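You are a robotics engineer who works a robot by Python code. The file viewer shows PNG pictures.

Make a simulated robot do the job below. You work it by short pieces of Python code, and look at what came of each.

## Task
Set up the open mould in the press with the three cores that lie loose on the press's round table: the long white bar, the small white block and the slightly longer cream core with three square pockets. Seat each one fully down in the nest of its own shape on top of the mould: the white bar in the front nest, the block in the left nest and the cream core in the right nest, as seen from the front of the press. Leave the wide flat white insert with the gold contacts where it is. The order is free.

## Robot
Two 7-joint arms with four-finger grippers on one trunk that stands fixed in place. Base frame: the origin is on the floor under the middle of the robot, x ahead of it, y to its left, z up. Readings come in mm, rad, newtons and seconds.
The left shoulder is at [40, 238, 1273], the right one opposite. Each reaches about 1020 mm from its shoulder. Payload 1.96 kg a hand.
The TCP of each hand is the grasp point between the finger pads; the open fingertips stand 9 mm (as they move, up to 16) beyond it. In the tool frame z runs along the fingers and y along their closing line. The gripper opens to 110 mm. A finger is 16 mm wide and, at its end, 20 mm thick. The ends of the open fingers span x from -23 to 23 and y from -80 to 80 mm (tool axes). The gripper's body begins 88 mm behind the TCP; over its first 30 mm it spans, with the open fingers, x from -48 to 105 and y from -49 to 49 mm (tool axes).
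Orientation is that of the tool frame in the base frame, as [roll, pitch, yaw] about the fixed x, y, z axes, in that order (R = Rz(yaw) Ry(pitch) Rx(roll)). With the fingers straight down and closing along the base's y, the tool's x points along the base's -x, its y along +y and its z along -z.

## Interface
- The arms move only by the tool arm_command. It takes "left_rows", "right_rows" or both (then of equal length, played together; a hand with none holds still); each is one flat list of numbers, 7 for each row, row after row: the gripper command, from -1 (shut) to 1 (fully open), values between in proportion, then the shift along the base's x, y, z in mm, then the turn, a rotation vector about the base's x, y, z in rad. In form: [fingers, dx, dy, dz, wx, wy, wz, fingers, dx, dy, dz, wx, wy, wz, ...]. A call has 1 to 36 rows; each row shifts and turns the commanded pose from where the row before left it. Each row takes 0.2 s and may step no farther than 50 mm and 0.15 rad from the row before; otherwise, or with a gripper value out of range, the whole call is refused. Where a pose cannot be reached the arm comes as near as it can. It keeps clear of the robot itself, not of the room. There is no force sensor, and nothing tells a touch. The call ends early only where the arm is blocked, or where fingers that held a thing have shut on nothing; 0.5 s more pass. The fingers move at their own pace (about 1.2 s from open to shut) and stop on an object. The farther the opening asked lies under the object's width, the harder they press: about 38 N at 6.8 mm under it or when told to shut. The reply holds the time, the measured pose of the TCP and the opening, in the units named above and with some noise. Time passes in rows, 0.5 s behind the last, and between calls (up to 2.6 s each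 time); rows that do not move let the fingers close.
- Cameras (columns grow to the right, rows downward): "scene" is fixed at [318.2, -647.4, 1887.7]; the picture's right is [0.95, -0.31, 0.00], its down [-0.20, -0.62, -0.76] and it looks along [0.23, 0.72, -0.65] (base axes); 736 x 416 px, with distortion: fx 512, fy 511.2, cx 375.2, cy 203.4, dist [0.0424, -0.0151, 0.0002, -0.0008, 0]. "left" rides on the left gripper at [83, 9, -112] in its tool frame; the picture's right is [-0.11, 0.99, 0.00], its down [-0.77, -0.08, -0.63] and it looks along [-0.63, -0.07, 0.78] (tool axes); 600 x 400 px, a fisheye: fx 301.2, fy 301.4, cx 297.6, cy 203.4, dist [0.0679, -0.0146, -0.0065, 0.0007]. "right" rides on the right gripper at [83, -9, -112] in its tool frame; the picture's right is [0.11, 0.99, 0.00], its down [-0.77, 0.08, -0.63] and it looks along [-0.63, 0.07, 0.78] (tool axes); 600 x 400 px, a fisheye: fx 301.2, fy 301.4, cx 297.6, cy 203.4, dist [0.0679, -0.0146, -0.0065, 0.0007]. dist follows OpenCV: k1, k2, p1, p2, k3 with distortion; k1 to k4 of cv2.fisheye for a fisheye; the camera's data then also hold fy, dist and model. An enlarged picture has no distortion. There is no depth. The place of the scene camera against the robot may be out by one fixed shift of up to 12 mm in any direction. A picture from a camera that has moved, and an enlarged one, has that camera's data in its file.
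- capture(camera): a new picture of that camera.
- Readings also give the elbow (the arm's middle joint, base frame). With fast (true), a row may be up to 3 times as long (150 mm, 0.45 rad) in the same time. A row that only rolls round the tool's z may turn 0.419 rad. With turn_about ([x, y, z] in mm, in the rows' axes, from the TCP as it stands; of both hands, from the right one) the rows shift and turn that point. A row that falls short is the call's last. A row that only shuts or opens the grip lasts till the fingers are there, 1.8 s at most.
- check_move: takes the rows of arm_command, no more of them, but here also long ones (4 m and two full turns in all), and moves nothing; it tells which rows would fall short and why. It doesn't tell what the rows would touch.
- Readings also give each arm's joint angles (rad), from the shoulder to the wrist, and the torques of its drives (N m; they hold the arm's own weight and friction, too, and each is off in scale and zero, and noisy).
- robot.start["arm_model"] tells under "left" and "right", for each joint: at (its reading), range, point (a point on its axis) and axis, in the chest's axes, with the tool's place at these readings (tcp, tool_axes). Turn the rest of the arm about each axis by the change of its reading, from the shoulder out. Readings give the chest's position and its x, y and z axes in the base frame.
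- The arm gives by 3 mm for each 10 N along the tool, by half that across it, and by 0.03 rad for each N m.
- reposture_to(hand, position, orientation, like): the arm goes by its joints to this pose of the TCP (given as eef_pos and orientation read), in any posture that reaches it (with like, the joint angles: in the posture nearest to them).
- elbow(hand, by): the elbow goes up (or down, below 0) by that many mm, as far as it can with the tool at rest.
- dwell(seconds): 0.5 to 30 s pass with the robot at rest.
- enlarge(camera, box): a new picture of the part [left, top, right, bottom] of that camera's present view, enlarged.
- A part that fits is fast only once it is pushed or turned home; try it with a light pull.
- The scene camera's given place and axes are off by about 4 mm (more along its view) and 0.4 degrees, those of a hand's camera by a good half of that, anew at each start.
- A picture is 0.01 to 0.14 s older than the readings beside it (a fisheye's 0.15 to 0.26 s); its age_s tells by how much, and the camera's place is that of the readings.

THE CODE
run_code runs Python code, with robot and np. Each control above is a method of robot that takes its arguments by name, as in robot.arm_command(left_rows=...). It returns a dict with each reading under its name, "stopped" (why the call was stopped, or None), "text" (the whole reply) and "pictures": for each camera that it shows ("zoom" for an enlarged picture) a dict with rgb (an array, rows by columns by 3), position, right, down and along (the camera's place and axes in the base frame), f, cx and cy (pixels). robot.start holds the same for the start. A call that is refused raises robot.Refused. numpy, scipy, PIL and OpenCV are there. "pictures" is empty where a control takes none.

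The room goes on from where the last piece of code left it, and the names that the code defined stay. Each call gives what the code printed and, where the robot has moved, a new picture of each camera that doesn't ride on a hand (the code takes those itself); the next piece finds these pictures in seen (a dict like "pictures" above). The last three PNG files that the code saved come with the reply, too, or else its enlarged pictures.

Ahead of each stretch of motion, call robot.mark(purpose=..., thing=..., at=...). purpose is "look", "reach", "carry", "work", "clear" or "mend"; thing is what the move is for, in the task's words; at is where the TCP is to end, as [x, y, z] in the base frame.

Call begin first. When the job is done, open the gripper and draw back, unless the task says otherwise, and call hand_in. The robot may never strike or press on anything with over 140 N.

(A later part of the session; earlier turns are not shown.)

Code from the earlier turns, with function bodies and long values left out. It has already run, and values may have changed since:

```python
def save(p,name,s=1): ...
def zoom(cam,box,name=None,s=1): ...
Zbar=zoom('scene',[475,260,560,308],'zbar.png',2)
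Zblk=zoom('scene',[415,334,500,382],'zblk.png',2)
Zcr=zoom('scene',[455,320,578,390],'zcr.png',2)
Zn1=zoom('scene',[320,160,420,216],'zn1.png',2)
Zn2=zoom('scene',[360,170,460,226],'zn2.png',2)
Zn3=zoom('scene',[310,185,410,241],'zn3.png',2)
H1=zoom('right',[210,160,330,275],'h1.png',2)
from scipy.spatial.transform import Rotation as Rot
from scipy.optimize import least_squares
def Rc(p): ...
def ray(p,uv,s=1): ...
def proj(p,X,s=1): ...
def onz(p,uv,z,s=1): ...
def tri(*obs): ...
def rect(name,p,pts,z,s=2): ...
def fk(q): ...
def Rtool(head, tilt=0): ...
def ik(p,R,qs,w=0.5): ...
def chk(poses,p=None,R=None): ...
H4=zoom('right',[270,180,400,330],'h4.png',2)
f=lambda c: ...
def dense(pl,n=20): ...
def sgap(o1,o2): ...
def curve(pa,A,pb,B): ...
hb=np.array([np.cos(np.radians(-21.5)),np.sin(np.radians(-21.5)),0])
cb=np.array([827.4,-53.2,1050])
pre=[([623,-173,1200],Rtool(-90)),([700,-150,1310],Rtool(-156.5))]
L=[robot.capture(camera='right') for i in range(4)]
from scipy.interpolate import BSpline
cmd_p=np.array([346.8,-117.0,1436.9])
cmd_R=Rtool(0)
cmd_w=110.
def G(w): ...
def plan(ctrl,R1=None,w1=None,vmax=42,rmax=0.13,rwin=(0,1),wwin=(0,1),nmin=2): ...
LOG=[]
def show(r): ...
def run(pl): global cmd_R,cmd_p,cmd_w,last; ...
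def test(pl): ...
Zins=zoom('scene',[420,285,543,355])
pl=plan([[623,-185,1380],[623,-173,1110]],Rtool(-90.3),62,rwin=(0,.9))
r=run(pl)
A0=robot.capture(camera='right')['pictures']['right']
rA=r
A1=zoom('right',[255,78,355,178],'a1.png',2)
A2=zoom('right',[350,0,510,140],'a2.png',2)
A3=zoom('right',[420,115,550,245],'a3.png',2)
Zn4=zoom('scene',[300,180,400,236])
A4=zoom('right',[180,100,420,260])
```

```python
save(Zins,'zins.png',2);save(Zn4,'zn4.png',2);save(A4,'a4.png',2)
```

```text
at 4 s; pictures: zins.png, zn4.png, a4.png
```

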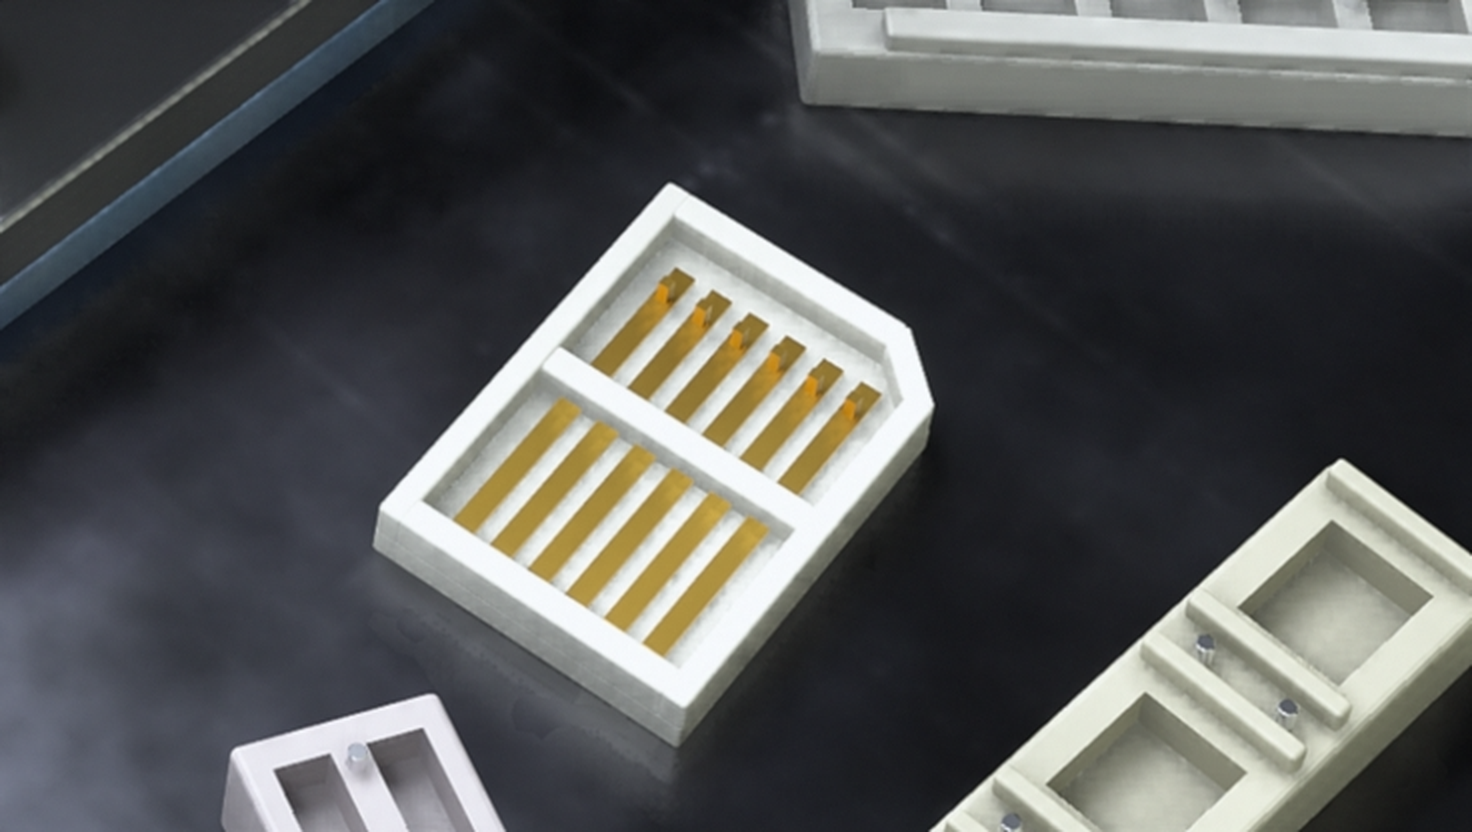

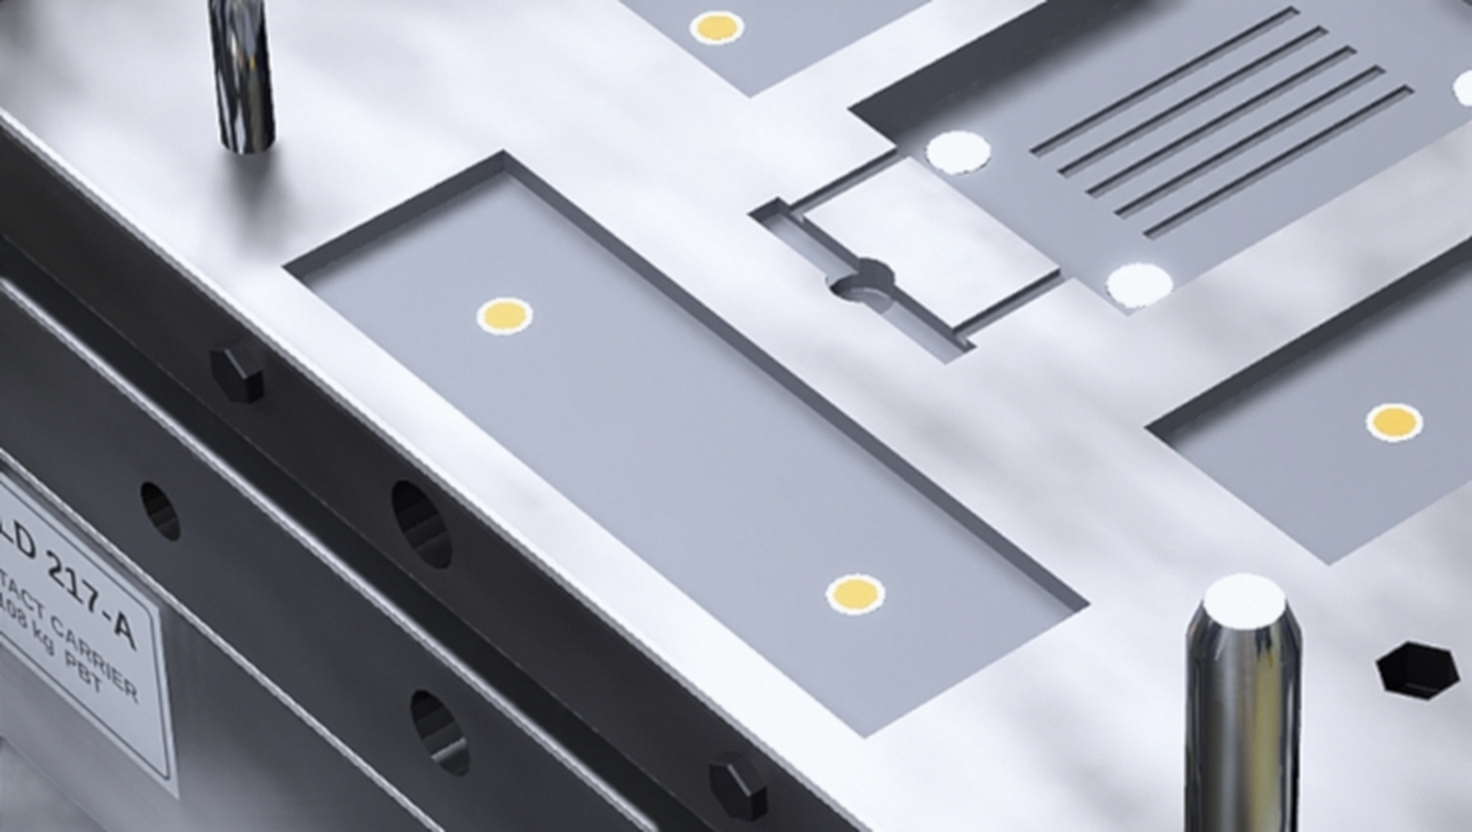

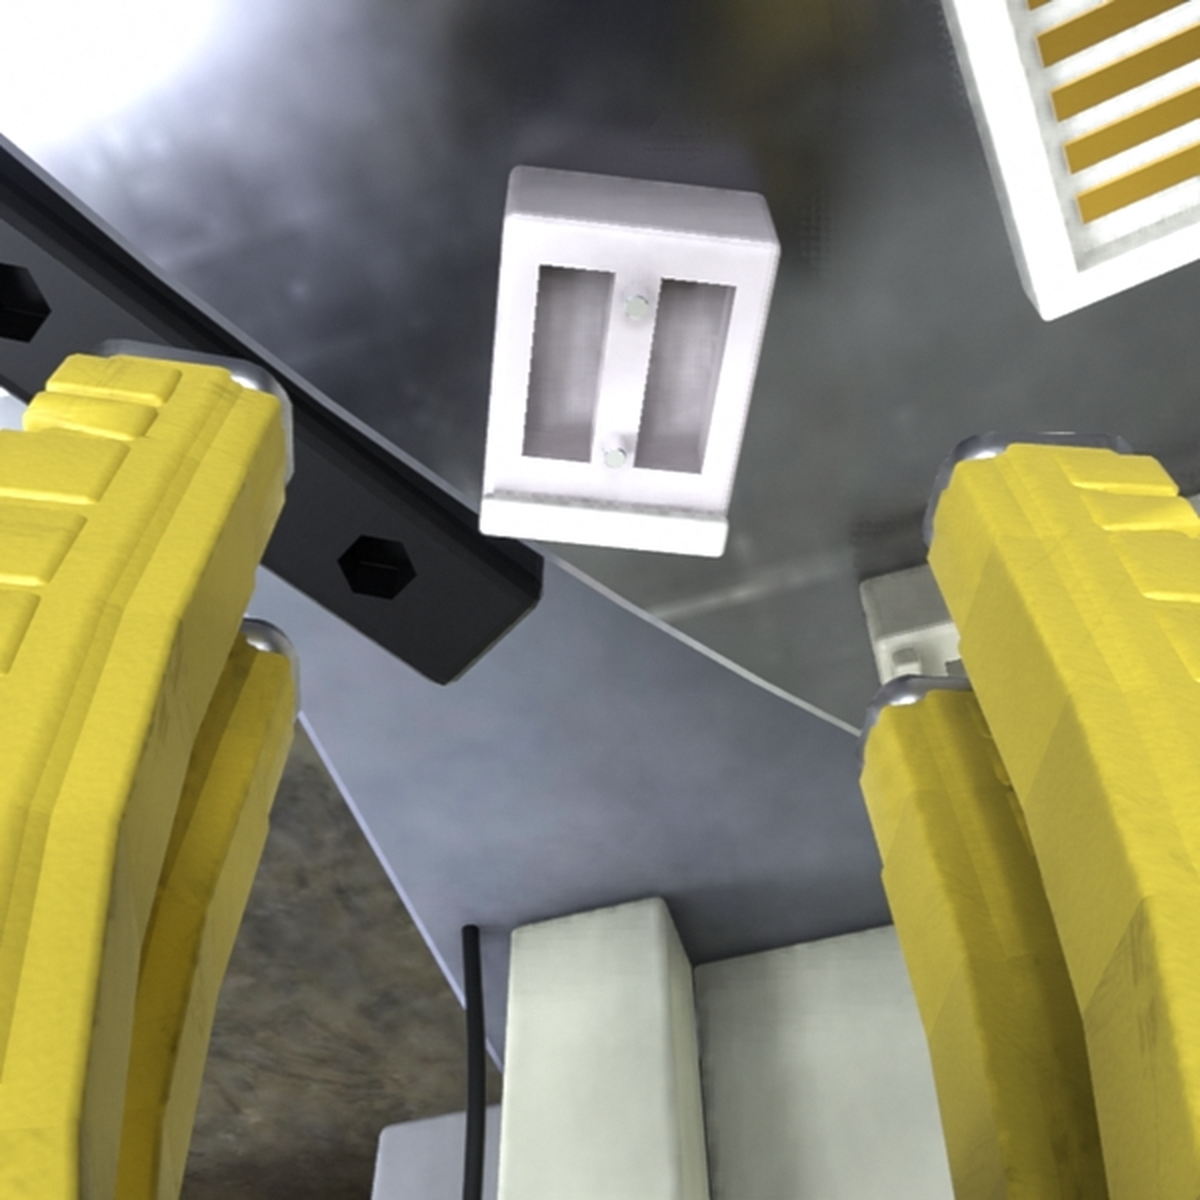

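```python
OBS=[]  # name, station, picture, uv(2x)
def add(st,p,d):
    for k,v in d.items(): OBS.append((k,st,p,v))
add('S',Zblk,dict(k_1=(475,274),k_2=(580,492),k_3=(801,429),k_4=(695,213),kp_1=(598,248),kp_2=(681,419)))
add('H',H1,dict(k_1=(546,208),k_2=(415,205),k_3=(411,305),k_4=(541,315)))
add('A',A1,dict(k_1=(397,380),k_2=(354,844),k_3=(788,889),k_4=(873,434),kp_1=(631,486),kp_2=(578,850)))
add('S',Zbar,dict(bp_1=(446,386),bp_2=(635,394),bp_3=(824,403),bp_4=(1013,412)))
add('H',H1,dict(bp_1=(976,858),bp_2=(934,912),bp_3=(892,967),bp_4=(851,1018)))
nm=['c_%d'%i for i in range(1,9)]
add('S',Zcr,dict(zip(nm,[(535,647),(433,560),(538,463),(640,547),(930,273),(828,196),(920,109),(1022,185)]),c_9=(734,281),c_10=(836,361),t_1=(935,597)))
add('H',H1,dict(c_1=(192,468),c_3=(318,532),c_4=(242,551),c_7=(484,822),c_8=(414,839),c_9=(404,683),c_10=(331,701),t_1=(207,646)))
add('A',A3,dict(c_7=(841,433),c_8=(802,580),c_9=(354,551),c_10=(343,686)))
add('S',Zins,dict(g_1=(677,267),g_2=(881,394),i_1=(423,500)))
add('A',A2,dict(g_1=(865,260),g_2=(865,671),i_1=(158,575)))
add('H',H1,dict(g_1=(865,597),g_2=(712,653)))
add('S',Zn3,dict(d_F1=(707,519),d_F2=(357,241),d_R1=(1245,346),m_F1=(716,662),m_F2=(942,528),m_F3=(356,74),m_R1=(1179,490),h_1=(1269,594),p_1=(1096,525)))
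add('S',Zn4,dict(m_F4=(282,266)))
add('S',Zn2,dict(h_2=(852,618),h_3=(1154,433),m_R4=(261,573),m_R2=(1202,254),m_R3=(1016,134),d_R2=(964,299)))
add('S',Zn1,dict(m_L4=(286,267),m_L1=(455,392),m_L2=(714,254),m_L3=(543,134),d_L1=(422,322),d_L2=(577,241)))
add('H',H4,dict(d_F1=(1175,136),d_R1=(1095,420),m_F1=(1044,103),m_F2=(1061,248),m_R1=(1003,359),m_R2=(1063,759),h_1=(893,366),h_2=(927,541),h_3=(957,694),p_1=(810,415)))
def corr(p,st,par):
    R=Rc(p);U,_,Vt=np.linalg.svd(R);R=U@Vt;o=np.array(p['position'],float)
    if st=='S': c=par['S'];return o+c[:3],Rot.from_rotvec(c[3:]/1000).as_matrix()@R
    m=par['M'];o=o+R@m[:3];R=R@Rot.from_rotvec(m[3:]/1000).as_matrix()
    c=par.get(st,np.zeros(6));return o+c[:3],Rot.from_rotvec(c[3:]/1000).as_matrix()@R
def fixp(p,st=None):
    o,R=corr(p,st,PAR);q=dict(p);q.update(position=o,right=R[:,0],down=R[:,1],along=R[:,2]);return q
def bundle(verbose=True):
    global PAR,PTS
    sts=['S','M']+sorted({o[1] for o in OBS}-{'S'});names=sorted({o[0] for o in OBS});grp=sorted({n.split('_')[0] for n in names})
    z0={};X0={}
    for n in names:
        ob=[o for o in OBS if o[0]==n]
        if len({o[1] for o in ob})>1: z0.setdefault(n.split('_')[0],[]).append(tri(*[(o[2],o[3],2) for o in ob])[0][2])
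    z0={g:np.mean(v) for g,v in z0.items()}
    for n in names:
        o=[o for o in OBS if o[0]==n][0];X0[n]=onz(o[2],o[3],z0[n.split('_')[0]],2)[:2]
    x0=np.r_[np.zeros(6*len(sts)),[z0[g] for g in grp],np.ravel([X0[n] for n in names])]
    sig=np.r_[[7,7,7,5,5,5],[1.8,1.8,2.5,3,3,3],np.tile([.45,.45,.45,1.8,1.8,1.8],len(sts)-2)]
    def un(x):
        par={s:x[6*i:6*i+6] for i,s in enumerate(sts)};k=6*len(sts);z=dict(zip(grp,x[k:k+len(grp)]));k+=len(grp)
        return par,{n:np.r_[x[k+2*i:k+2*i+2],z[n.split('_')[0]]] for i,n in enumerate(names)}
    def f(x):
        par,X=un(x);res=[];cache={}
        for n,st,p,uv in OBS:
            if id(p) not in cache: cache[id(p)]=corr(p,st,par)
            o,R=cache[id(p)];c=(X[n]-o)@R
            res.append(((c[:2]/c[2]*p['f']+[p['cx'],p['cy']]+.5)*2-.5-uv)/1.5)
        return np.r_[np.ravel(res),x[:len(sig)]/sig]
    s=least_squares(f,x0);PAR,PTS=un(s.x);sd=np.sqrt(np.diag(np.linalg.inv(s.jac.T@s.jac)));_,SD=un(sd)
    e=s.fun[:2*len(OBS)].reshape(-1,2)*1.5
    print('rms',np.sqrt((e**2).mean()),[(OBS[i][0],OBS[i][1],e[i].round(1)) for i in np.argsort(-np.linalg.norm(e,axis=1))[:4]])
    for k,v in PAR.items(): print(k,v)
    for g in grp:
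        n=[n for n in names if n.split('_')[0]==g][0];print(n,PTS[n],'sd',SD[n])
def summ(ns):
    C=np.array([PTS[n] for n in ns]);E=np.roll(C,-1,0)-C
    print(ns[0],'centre',C.mean(0),'len',np.linalg.norm(E,axis=1),'ang',np.degrees(np.arctan2(E[:,1],E[:,0])));return C.mean(0)
bundle()
for ns in (['k_1','k_2','k_3','k_4'],['c_1','c_8','c_7','c_2'],*[['m_%s%d'%(a,i) for i in (1,2,3,4)] for a in 'LRF']): summ(ns)
zk=PTS['k_1'][2]
rect('blk top A',fixp(A1,'A'),[(312,262),(980,335)],zk-.5)
rect('blk',fixp(Zblk,'S'),[(413,246),(583,603),(890,513),(712,162)],zk-.3)
print('bottom',tri((fixp(Zblk,'S'),(398,352),2),(fixp(A1,'A'),(328,140),2),(fixp(H1,'H'),(585,148),2)))
```

```text
rms 0.7866704120230946 [('k_1', 'H', array([1. , 7.1])), ('k_2', 'H', array([-2. , -1.8])), ('k_3', 'H', array([-0.4, -2.2])), ('c_8', 'H', array([-2. , -0.4]))]
S [ 5.43  4.03 -7.23 -3.85  0.7  -1.82]
M [-1.99  0.87  0.17  0.27  0.85  0.97]
A [-0.09  0.01 -0.15  0.59 -0.27 -0.58]
H [ 0.07 -0.03  0.18  0.18 -0.45  0.5 ]
bp_1 [ 798.3   -44.5  1045.78] sd [1.53 1.45 2.37]
c_1 [ 691.99 -234.95 1044.19] sd [1.14 0.99 2.28]
d_F1 [ 524.3    81.58 1192.31] sd [1.25 1.4  2.37]
g_1 [ 725.84  -79.69 1032.61] sd [1.34 1.28 2.37]
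h_1 [ 590.02   40.52 1195.85] sd [1.22 1.3  2.31]
i_1 [ 662.22 -112.85 1036.72] sd [1.13 1.12 2.36]
k_1 [ 614.37 -157.92 1045.93] sd [0.97 0.97 2.25]
kp_1 [ 627.31 -161.07 1049.42] sd [0.99 0.97 2.25]
m_F1 [ 516.36   50.62 1195.98] sd [1.18 1.26 2.33]
p_1 [ 551.64    1.44 1253.19] sd [1.18 1.19 2.29]
t_1 [ 763.79 -237.54 1025.6 ] sd [1.38 1.15 2.38]
k_1 centre [ 627.19 -172.01 1045.93] len [27.79 25.74 27.83 25.93] ang [-90.4   -0.9   89.2  179.19]
c_1 centre [ 745.63 -201.14 1044.19] len [125.31  19.67 125.29  19.59] ang [  23.31  113.43 -156.65  -66.64]
m_L1 centre [ 554.04  212.48 1195.98] len [49.6  39.57 49.6  39.42] ang [  23.28  113.38 -156.56  -66.61]
m_R1 centre [ 646.61  110.28 1195.98] len [149.17  37.54 149.06  37.35] ang [  23.24  113.12 -156.69  -67.05]
m_F1 centre [ 509.28  117.26 1195.98] len [ 39.55 128.28  39.66 127.95] ang [  23.14  113.2  -156.38  -66.75]
blk top A centre [ 627.31 -152.42 1045.43]
    [ 609.48 -152.26 1045.43] len 35.7 ang -0.5
    [ 645.14 -152.57 1045.43] len 35.7 ang 179.5
blk centre [ 627.1  -175.22 1045.63]
    [ 609.63 -152.41 1045.63] len 45.3 ang -90.4
    [ 609.32 -197.73 1045.63] len 35.2 ang -0.5
    [ 644.52 -198.02 1045.63] len 45.3 ang 89.5
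    [ 644.93 -152.74 1045.63] len 35.3 ang 179.5
bottom (array([ 609.76, -152.05, 1025.63]), [0.44, 0.25, 0.58])
at 4 s; pictures: none, as the robot has not moved
```

```python
OBS=[o for o in OBS if not(o[0] in('k_1','k_2') and o[1]=='H')]
bundle();summ(['k_1','k_2','k_3','k_4'])
def toolpose(r): return np.array(r['right_eef_pos']),Rot.from_euler('xyz',r['right_orientation']).as_matrix()
def intool(p,r):
    t,R=toolpose(r);q=dict(p);q.update(position=R.T@(p['position']-t),right=R.T@p['right'],down=R.T@p['down'],along=R.T@p['along']);return q
for P in (A4,fixp(A4,None)):
    T=intool(P,rA);print(T['position'],T['along']*100,T['right']*100)
    for uv,x in [((293,420),20),((926,500),20),((293,470),9),((924,535),9),((299,675),-10),((861,735),-10),((240,360),23),((990,433),23),((110,341),23),((1115,435),23),((255,618),-7),((915,676),-7)]:
        o,d=ray(T,uv,2);print(uv,o+d*(x-o[0])/d[0])
```

```text
rms 0.47423495764083956 [('c_8', 'H', array([-1.9, -0.5])), ('c_9', 'H', array([1.9, 0.1])), ('k_2', 'S', array([-1.5,  0.2])), ('g_2', 'H', array([ 0.9, -1.1]))]
S [ 6.36  4.4  -8.03 -3.78  0.7  -1.63]
M [-1.31  0.94  0.15  0.04  0.13  0.08]
A [-0.07 -0.01 -0.13  0.45 -0.14 -0.42]
H [ 0.04 -0.01  0.17 -0.09 -0.43  0.42]
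bp_1 [ 798.8   -44.35 1045.56] sd [1.56 1.46 2.39]
c_1 [ 692.44 -234.88 1044.25] sd [1.18 1.   2.3 ]
d_F1 [ 525.18   82.49 1191.12] sd [1.29 1.43 2.39]
g_1 [ 726.25  -79.71 1032.61] sd [1.37 1.28 2.39]
h_1 [ 590.89   41.2  1194.9 ] sd [1.26 1.31 2.33]
i_1 [ 662.69 -112.89 1036.84] sd [1.16 1.12 2.38]
k_1 [ 614.95 -157.94 1046.13] sd [1.   0.98 2.27]
kp_1 [ 627.82 -161.11 1049.59] sd [1.02 0.98 2.26]
m_F1 [ 517.21   51.42 1194.88] sd [1.22 1.28 2.35]
p_1 [ 552.54    2.17 1252.19] sd [1.23 1.21 2.32]
t_1 [ 764.12 -237.49 1025.8 ] sd [1.42 1.16 2.4 ]
k_1 centre [ 627.7  -172.04 1046.13] len [27.83 25.73 27.81 25.84] ang [-90.57  -0.76  89.21 179.19]
[  84.4    -8.22 -112.36] [-62.56   6.57  77.73] [10.61 99.44  0.12]
(293, 420) [ 20.   -29.92   9.85]
(926, 500) [20.   31.51  6.03]
(293, 470) [  9.   -31.8   19.58]
(924, 535) [ 9.   36.57 18.39]
(299, 675) [-10.   -29.86   8.7 ]
(861, 735) [-10.    32.17   6.48]
(240, 360) [ 23.   -35.88  15.38]
(990, 433) [23.   39.2  15.69]
(110, 341) [ 23.   -48.7   16.71]
(1115, 435) [23.   52.99 18.1 ]
(255, 618) [ -7.   -35.53  14.39]
(915, 676) [-7.   38.95 14.31]
[  83.44   -9.44 -112.84] [-62.56   6.58  77.74] [10.6  99.44  0.11]
(293, 420) [ 20.   -30.79   7.58]
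(926, 500) [20.   29.74  3.8 ]
(293, 470) [  9.   -32.69  17.45]
(924, 535) [ 9.   34.82 16.27]
(299, 675) [-10.   -30.83   7.02]
(861, 735) [-10.    30.58   4.81]
(240, 360) [ 23.   -36.64  12.93]
(990, 433) [23.   37.28 13.23]
(110, 341) [ 23.   -49.26  14.25]
(1115, 435) [23.   50.85 15.6 ]
(255, 618) [ -7.   -36.43  12.61]
(915, 676) [-7.   37.27 12.51]
at 4 s; pictures: none, as the robot has not moved
```

```python
def addgrip(pl,w,n=1):
    pl['rows']=np.vstack([pl['rows']]+[[G(w),0,0,0,0,0,0]]*n);pl['w1']=w;return pl
robot.mark(purpose='reach',thing='small white block',at=[627.5,-175,1046])
pl=addgrip(plan([[627.4,-174.7,1085],[627.4,-174.7,1046]],Rtool(-90.7),50,vmax=22),27)
rB=run(pl)
B0=robot.capture(camera='right')['pictures']['right'];save(B0,'b0.png',2)
B1=zoom('right',[220,120,380,280],'b1.png',2)
B2=zoom('right',[440,130,600,290],'b2.png',2)
```

```text
t 7.0 stopped None pos [626.1, -175.6, 1047.9] err [-1.3 -0.9  1.9] rot err mrad [ 3.01  0.55 -2.58] gap 32.8
  q [1.574, 0.588, -1.567, 1.635, -2.185, 1.915, -1.127] tau [37.27, -0.38, 13.69, 1.48, 0.16, -0.31, 0.07] elbow [426.4, -456.6, 1275.0]
at 7 s; pictures: scene, b0.png, b1.png, b2.png
```

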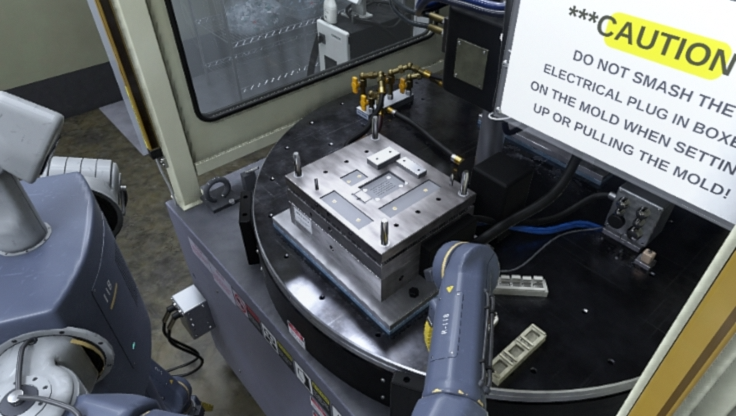

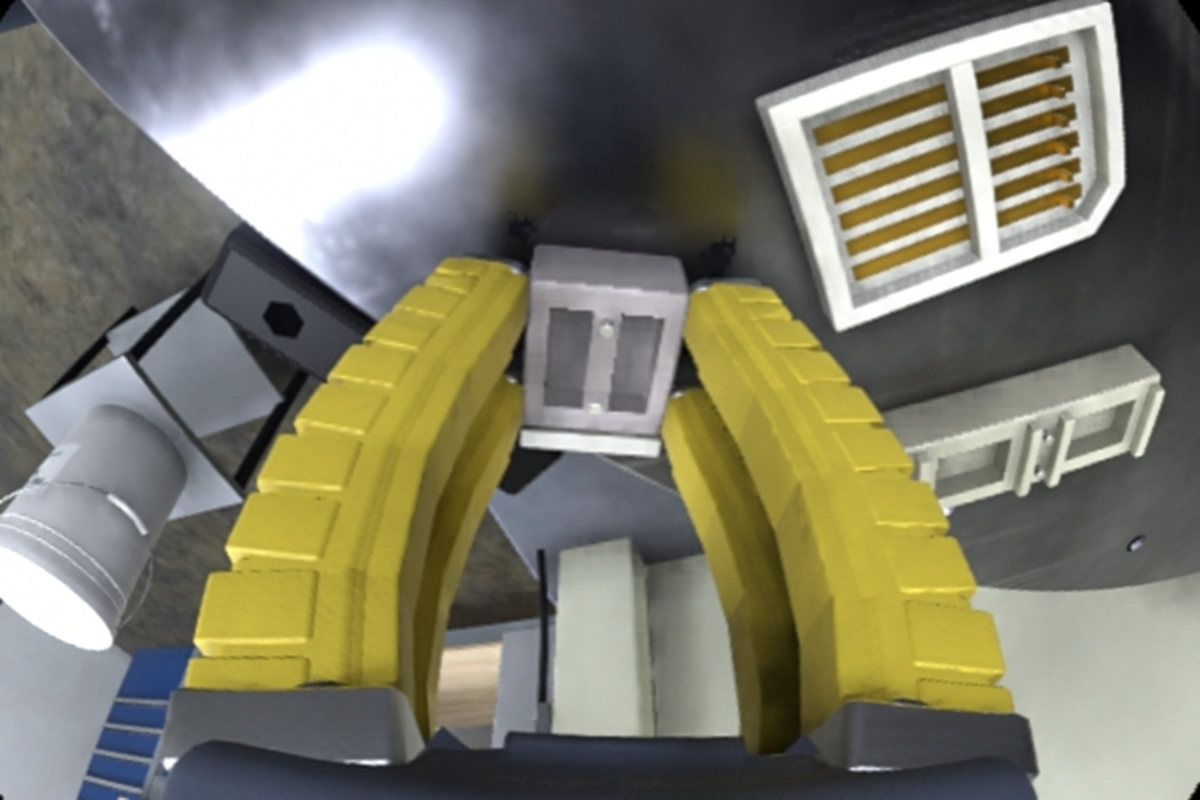

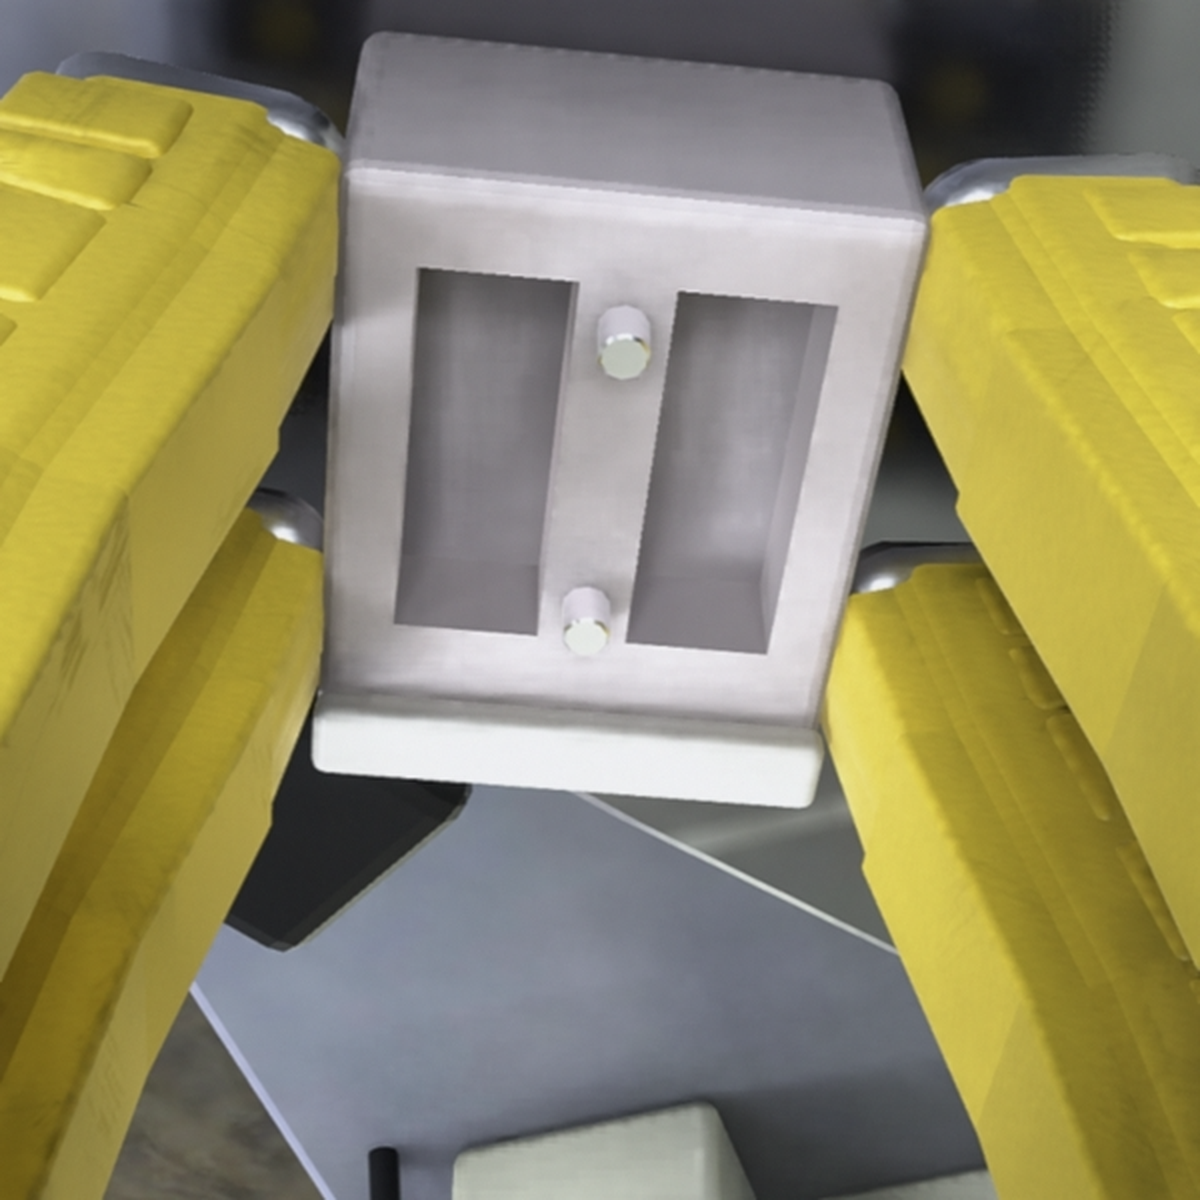

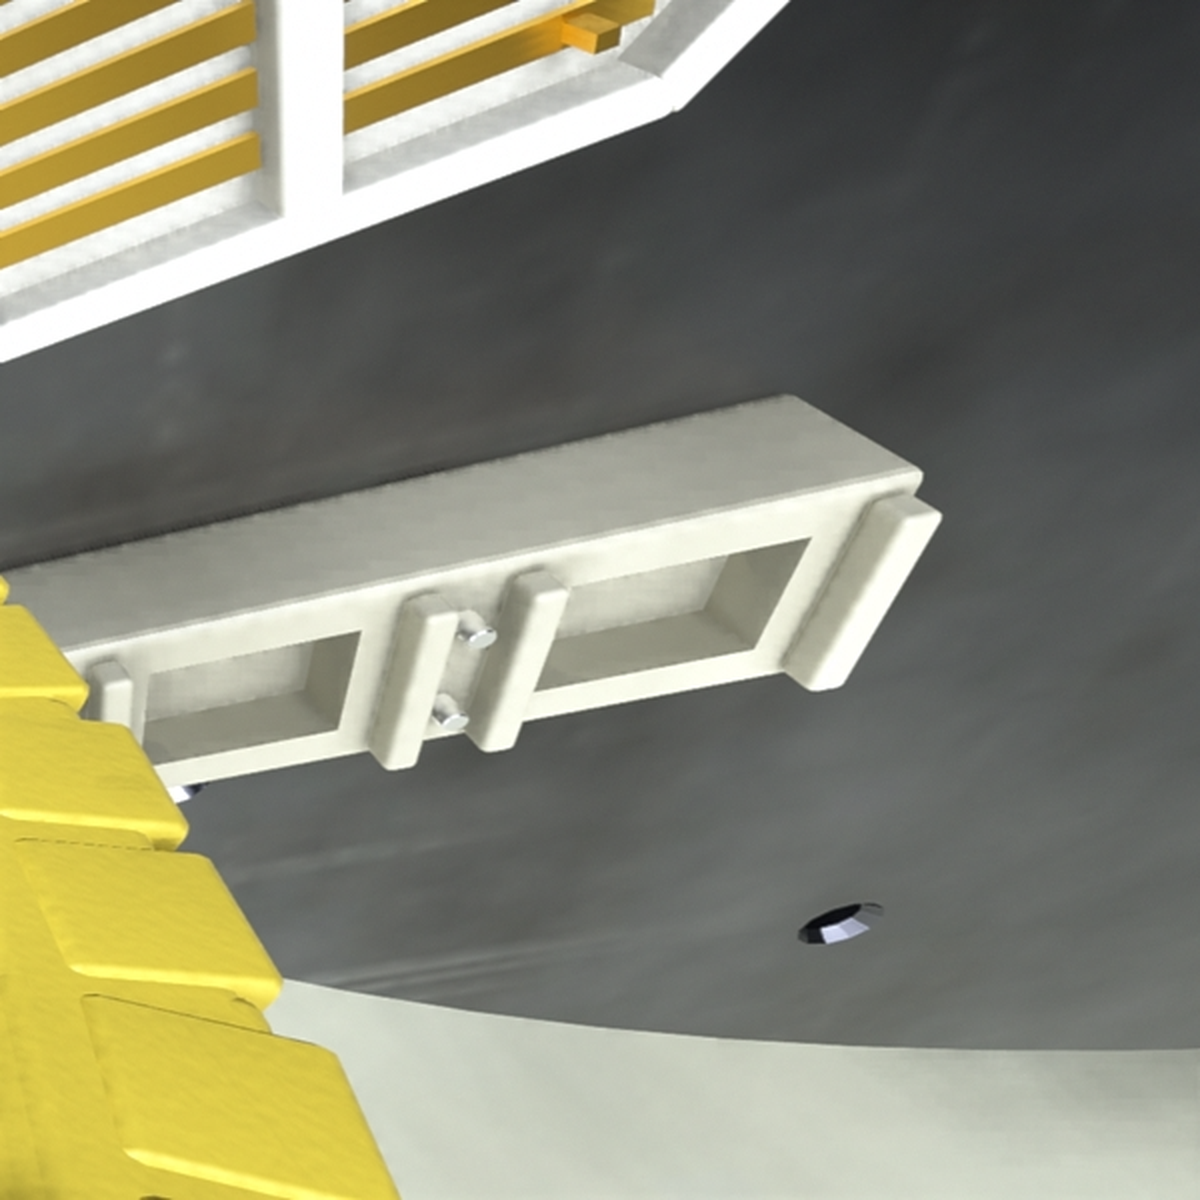

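```python
add('B',B2,dict(c_7=(812,537),c_8=(755,649),c_9=(361,630),c_10=(337,730)))
bundle()
Kb=rect('held',fixp(B1,'B'),[(418,267),(394,624),(767,654),(838,306)],PTS['k_1'][2])
cL=summ(['m_L%d'%i for i in (1,2,3,4)])
robot.mark(purpose='carry',thing='small white block',at=[float(cL[0]),float(cL[1]),1213])
pl=plan([[627,-175,1200],[622,-120,1315],[570,130,1310],[cL[0],cL[1],1290],[cL[0],cL[1],1232]],Rtool(-156.7),rwin=(.1,.85));test(pl);print(pl['P'])
rC=run(pl)
C0=robot.capture(camera='right')['pictures']['right'];save(C0,'c0.png',2)
C1=zoom('right',[220,85,380,245],'c1.png',2)
CS=zoom('scene',[305,140,415,202],'cs.png',2)
```

```text
rms 0.4739925496050875 [('c_9', 'H', array([2. , 0.2])), ('c_8', 'H', array([-2. , -0.5])), ('k_2', 'S', array([-1.5,  0.2])), ('g_2', 'H', array([ 1. , -1.1]))]
S [ 5.93  4.15 -7.58 -3.84  0.56 -1.82]
M [-1.16  0.79 -0.02  0.04  0.28  0.11]
A [-0.05 -0.03 -0.33  0.65  0.33 -0.57]
B [-0.01  0.02  0.17 -0.18 -0.49  0.29]
H [ 0.04 -0.01  0.18 -0.07 -0.46  0.31]
bp_1 [ 799.15  -44.07 1045.08] sd [1.48 1.36 2.32]
c_1 [ 692.63 -234.8  1043.77] sd [1.11 0.95 2.22]
d_F1 [ 525.19   82.86 1190.87] sd [1.28 1.31 2.37]
g_1 [ 726.53  -79.44 1032.11] sd [1.3  1.18 2.3 ]
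h_1 [ 590.96   41.53 1194.65] sd [1.24 1.2  2.31]
i_1 [ 662.86 -112.67 1036.35] sd [1.11 1.04 2.3 ]
k_1 [ 615.04 -157.79 1045.69] sd [0.95 0.92 2.2 ]
kp_1 [ 627.93 -160.96 1049.15] sd [0.98 0.92 2.2 ]
m_F1 [ 517.21   51.76 1194.63] sd [1.21 1.16 2.33]
p_1 [ 552.55    2.45 1252.02] sd [1.21 1.12 2.31]
t_1 [ 764.41 -237.41 1025.29] sd [1.34 1.11 2.32]
held centre [ 627.55 -171.99 1045.69]
    [ 614.92 -157.95 1045.69] len 27.8 ang -90.9
    [ 614.5  -185.71 1045.69] len 25.7 ang -0.7
    [ 640.23 -186.01 1045.69] len 27.7 ang 89.3
    [ 640.56 -158.3  1045.69] len 25.6 ang 179.2
m_L1 centre [ 554.99  213.89 1194.63] len [49.68 39.63 49.68 39.48] ang [  23.28  113.39 -156.55  -66.61]
19 rows every row is in reach
[[ 627.38 -174.7  1052.74]
 [ 627.31 -174.53 1072.94]
 [ 627.14 -173.59 1106.61]
 [ 626.81 -171.1  1146.94]
 [ 626.31 -166.49 1187.08]
 [ 625.52 -158.49 1226.67]
 [ 624.12 -143.85 1264.17]
 [ 619.61 -114.8  1291.27]
 [ 612.71  -77.69 1305.32]
 [ 604.94  -38.52 1311.32]
 [ 596.82    1.04 1312.56]
 [ 588.62   40.6  1311.58]
 [ 580.51   80.15 1309.95]
 [ 572.53  119.68 1307.29]
 [ 564.86  159.07 1302.57]
 [ 558.29  195.42 1287.84]
 [ 555.49  211.1  1258.73]
 [ 555.01  213.74 1238.73]
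 [ 554.99  213.89 1232.  ]]
t 8.8 stopped stopped in row 8 (right hand): the held thing left the tool; the commanded pose is now the measured one pos [622.7, -139.5, 1268.1] err [  67.71 -353.39   36.1 ] rot err mrad [ -3.29  -4.8  772.33] gap 29.7
  q [1.913, 0.475, -1.529, 1.473, -2.091, 2.244, -0.946] tau [35.48, -1.36, 13.81, 0.33, 0.11, -0.39, 0.05] elbow [422.1, -411.7, 1411.2]
time_s: 8.8
left_eef_pos: [41.4, 257.2, 278.2]
left_orientation: [3.102, 0.117, 2.816]
left_finger_gap: 109.8
left_joint angles: [-0.3, 0.08, -0.201, 0.62, 0.0, -0.22, 0.0]
left_joint torques: [-2.96, 1.65, 0.23, 2.67, 0.05, 0.17, 0.01]
left_elbow: [-60.9, 266.0, 842.2]
right_eef_pos: [622.7, -139.5, 1268.1]
right_orientation: [3.136, -0.001, 1.179]
right_finger_gap: 29.7
right_joint angles: [1.913, 0.475, -1.529, 1.473, -2.091, 2.244, -0.946]
right_joint torques: [35.48, -1.36, 13.81, 0.33, 0.11, -0.39, 0.05]
right_elbow: [422.1, -411.7, 1411.2]
right joints allow a turn about the tool's z of: [4.363, -2.094]
chest position: [0.1, 0.3, 1273.6]
chest axes: [[1.0, 0.0, 0.0001], [0.0, 1.0, -0.0002], [-0.0001, 0.0002, 1.0]]
stopped in row 8 (right hand): the held thing left the tool; the commanded pose is now the measured one
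at 9 s; pictures: scene, c0.png, c1.png, cs.png
```

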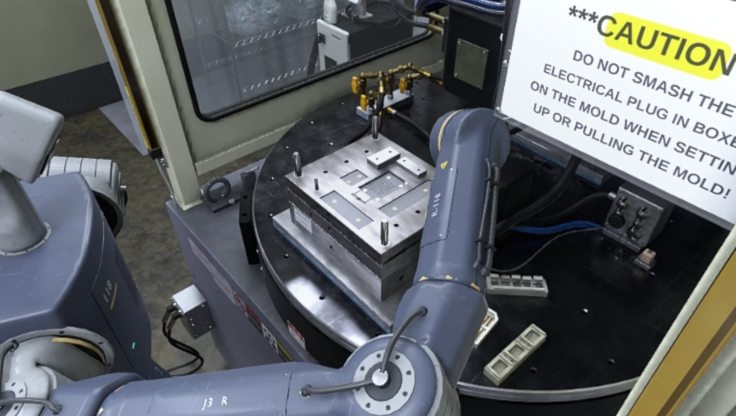

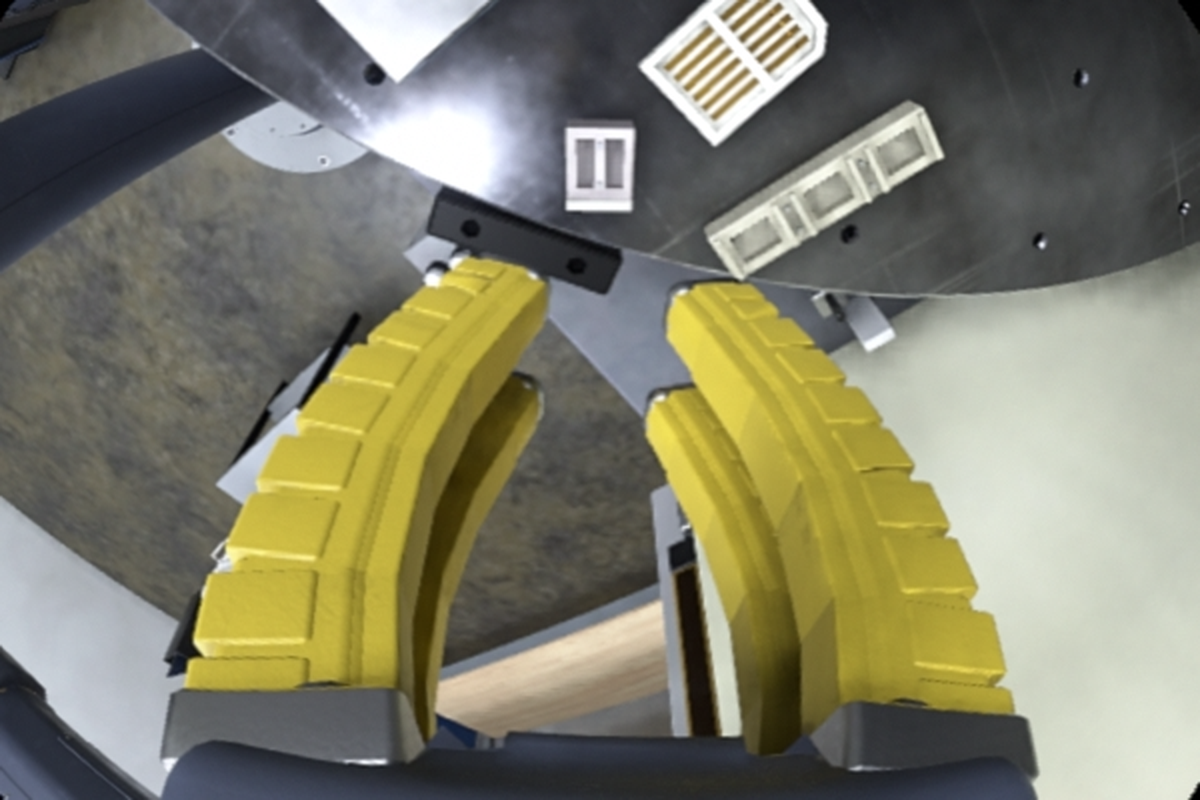

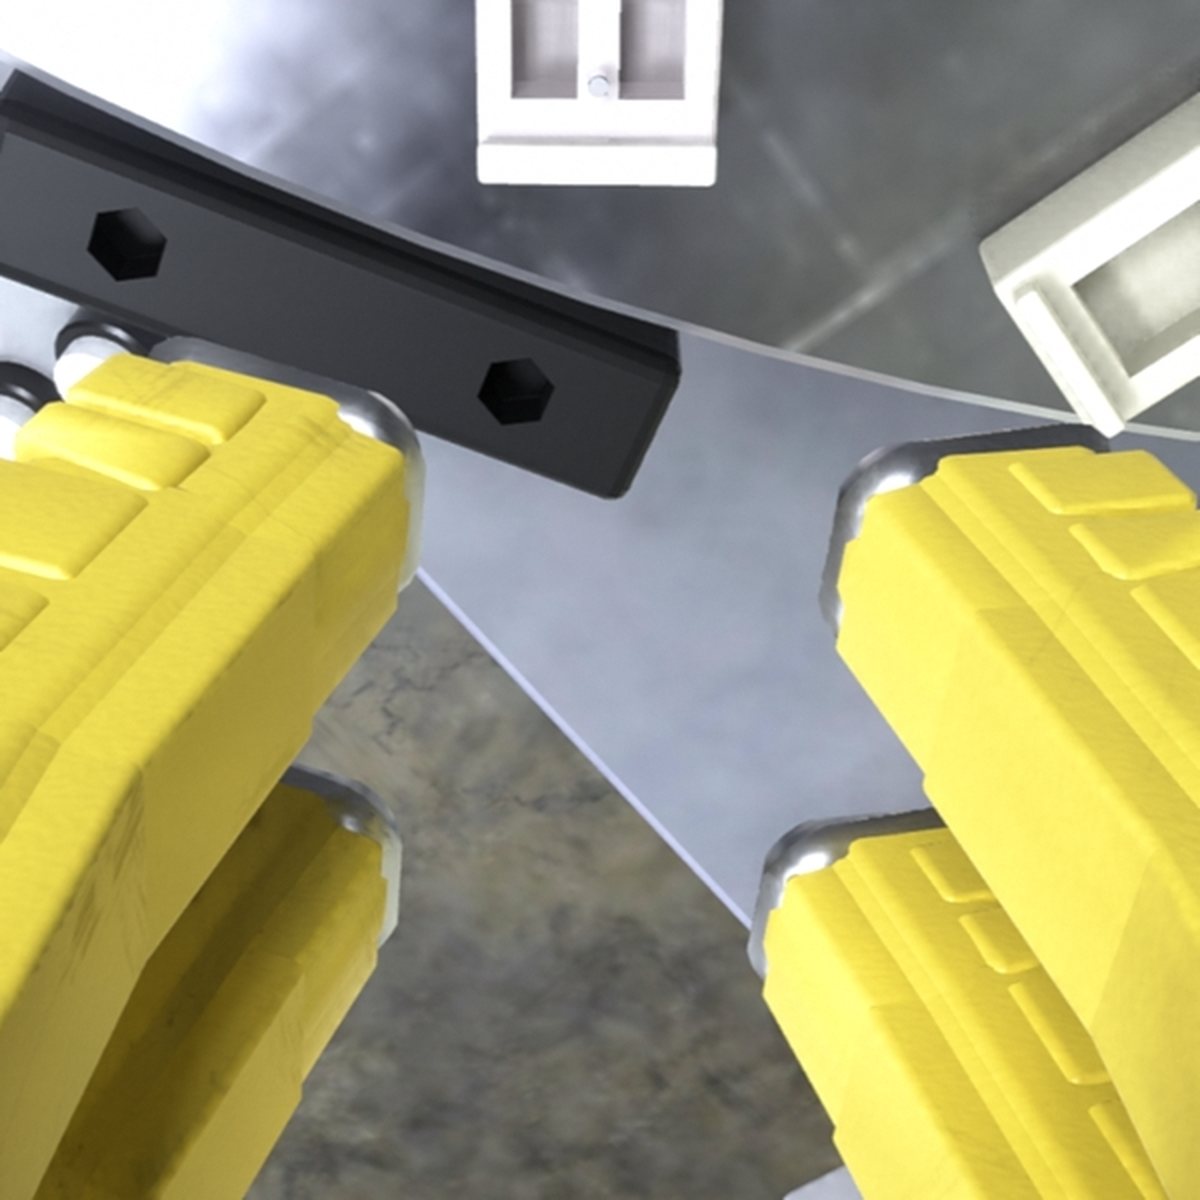

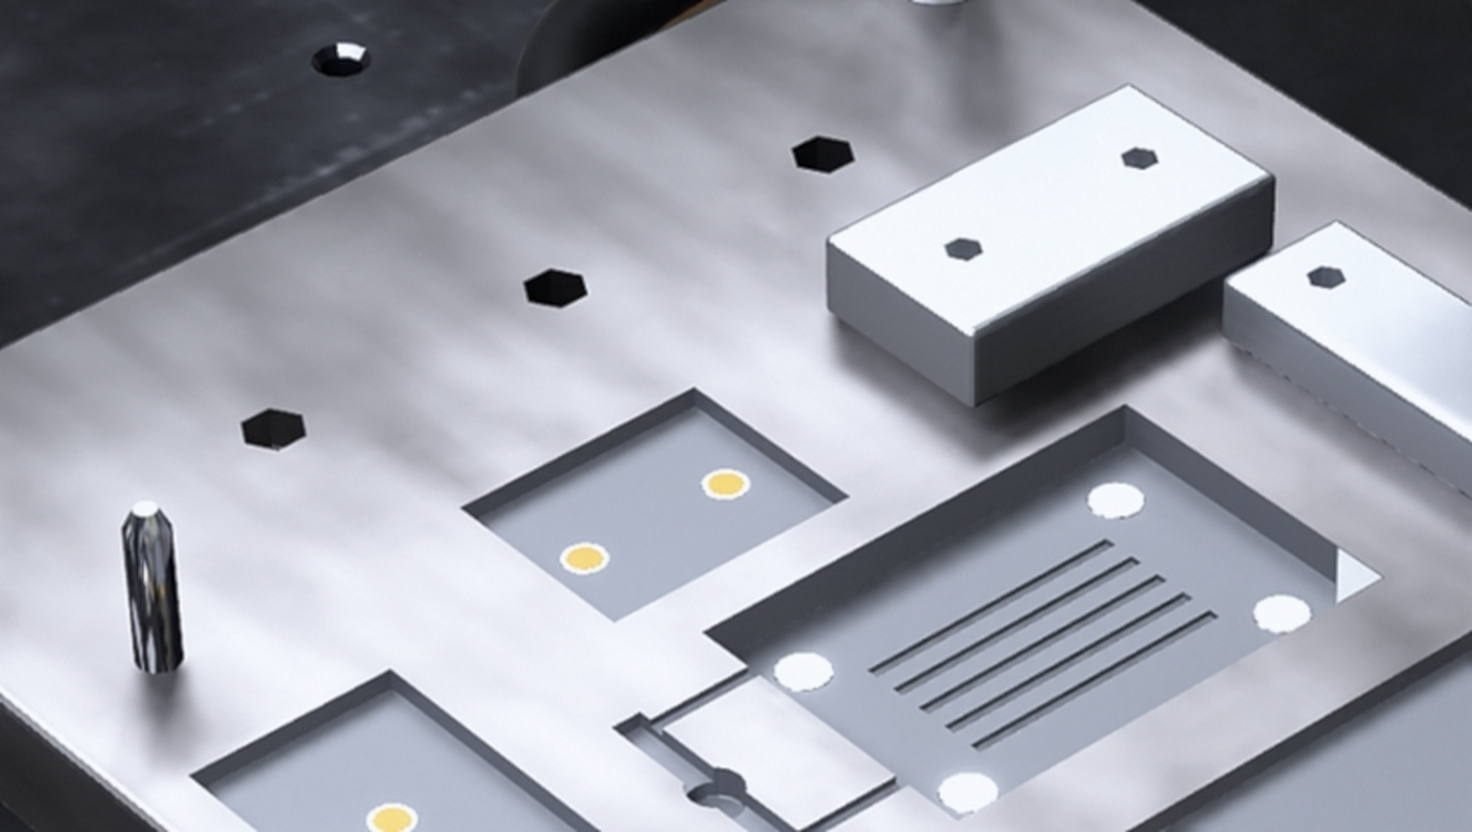

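```python
cmd_p,cmd_R=toolpose(rC);cmd_w=27
C2=zoom('right',[250,35,350,135],'c2.png',2)
C3=zoom('right',[205,110,305,220],'c3.png',2)
C4=zoom('right',[345,30,480,165],'c4.png',2)
C5=zoom('right',[300,120,410,230])
T=intool(fixp(C1),rC)
T2=dict(T);T2['position']=T['position']+[30,0,0]
for a,b in [((400,450),(380,843)),((868,498),(786,878)),((941,456),(853,840)),((375,390),(345,780)),((895,445),(815,822)),((424,470),(402,860)),((835,510),(760,880))]:
    print('free',tri((T,a,2),(T2,b,2)))
for uv in [(375,390),(170,338),(150,352),(895,445),(1085,423),(1110,440)]:
    o,d=ray(T,uv,2);print(uv,o+d*(23-o[0])/d[0])
T=intool(fixp(B1),rB);T2=dict(T);T2['position']=T['position']+[30,0,0]
for a,b in [((338,156),(320,550)),((935,209),(850,595)),((1013,177),(917,564)),((975,160),(885,543)),((300,95),(285,495))]:
    print('held',tri((T,a,2),(T2,b,2)))
for uv in [(300,95),(80,52),(975,160),(1170,155),(338,156),(935,209)]:
    o,d=ray(T,uv,2);print(uv,o+d*(23-o[0])/d[0])
```

```text
free (array([ 22.8 , -13.55,   3.54]), [0.1, 0.1])
free (array([22.37, 15.04,  3.97]), [0.02, 0.02])
free (array([24.51, 19.54,  6.24]), [0.08, 0.08])
free (array([ 23.8 , -15.99,   9.15]), [0.38, 0.38])
free (array([23.24, 17.34,  9.71]), [0.1, 0.1])
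free (array([ 21.94, -11.98,   2.95]), [0.14, 0.14])
free (array([19.93, 13.73,  6.63]), [0.02, 0.02])
(375, 390) [ 23.   -15.7   10.79]
(170, 338) [ 23.   -29.13  15.3 ]
(150, 352) [ 23.   -30.04  13.02]
(895, 445) [23.   17.35 10.22]
(1085, 423) [23.   30.81 16.14]
(1110, 440) [23.   32.07 13.97]
held (array([ 21.92, -16.97,   7.06]), [0.1, 0.1])
held (array([22.81, 19.63,  5.91]), [0.16, 0.16])
held (array([24.36, 24.38,  8.08]), [0.09, 0.09])
held (array([23.86, 22.52, 10.93]), [0.09, 0.09])
held (array([ 24.26, -19.67,   9.93]), [0.16, 0.16])
(300, 95) [ 23.   -19.74  12.53]
(80, 52) [ 23.   -33.78  15.51]
(975, 160) [23.   22.88 12.73]
(1170, 155) [23.   36.28 16.22]
(338, 156) [ 23.   -16.73   4.98]
(935, 209) [23.   19.39  5.58]
at 9 s; pictures: c2.png, c3.png, c4.png
```

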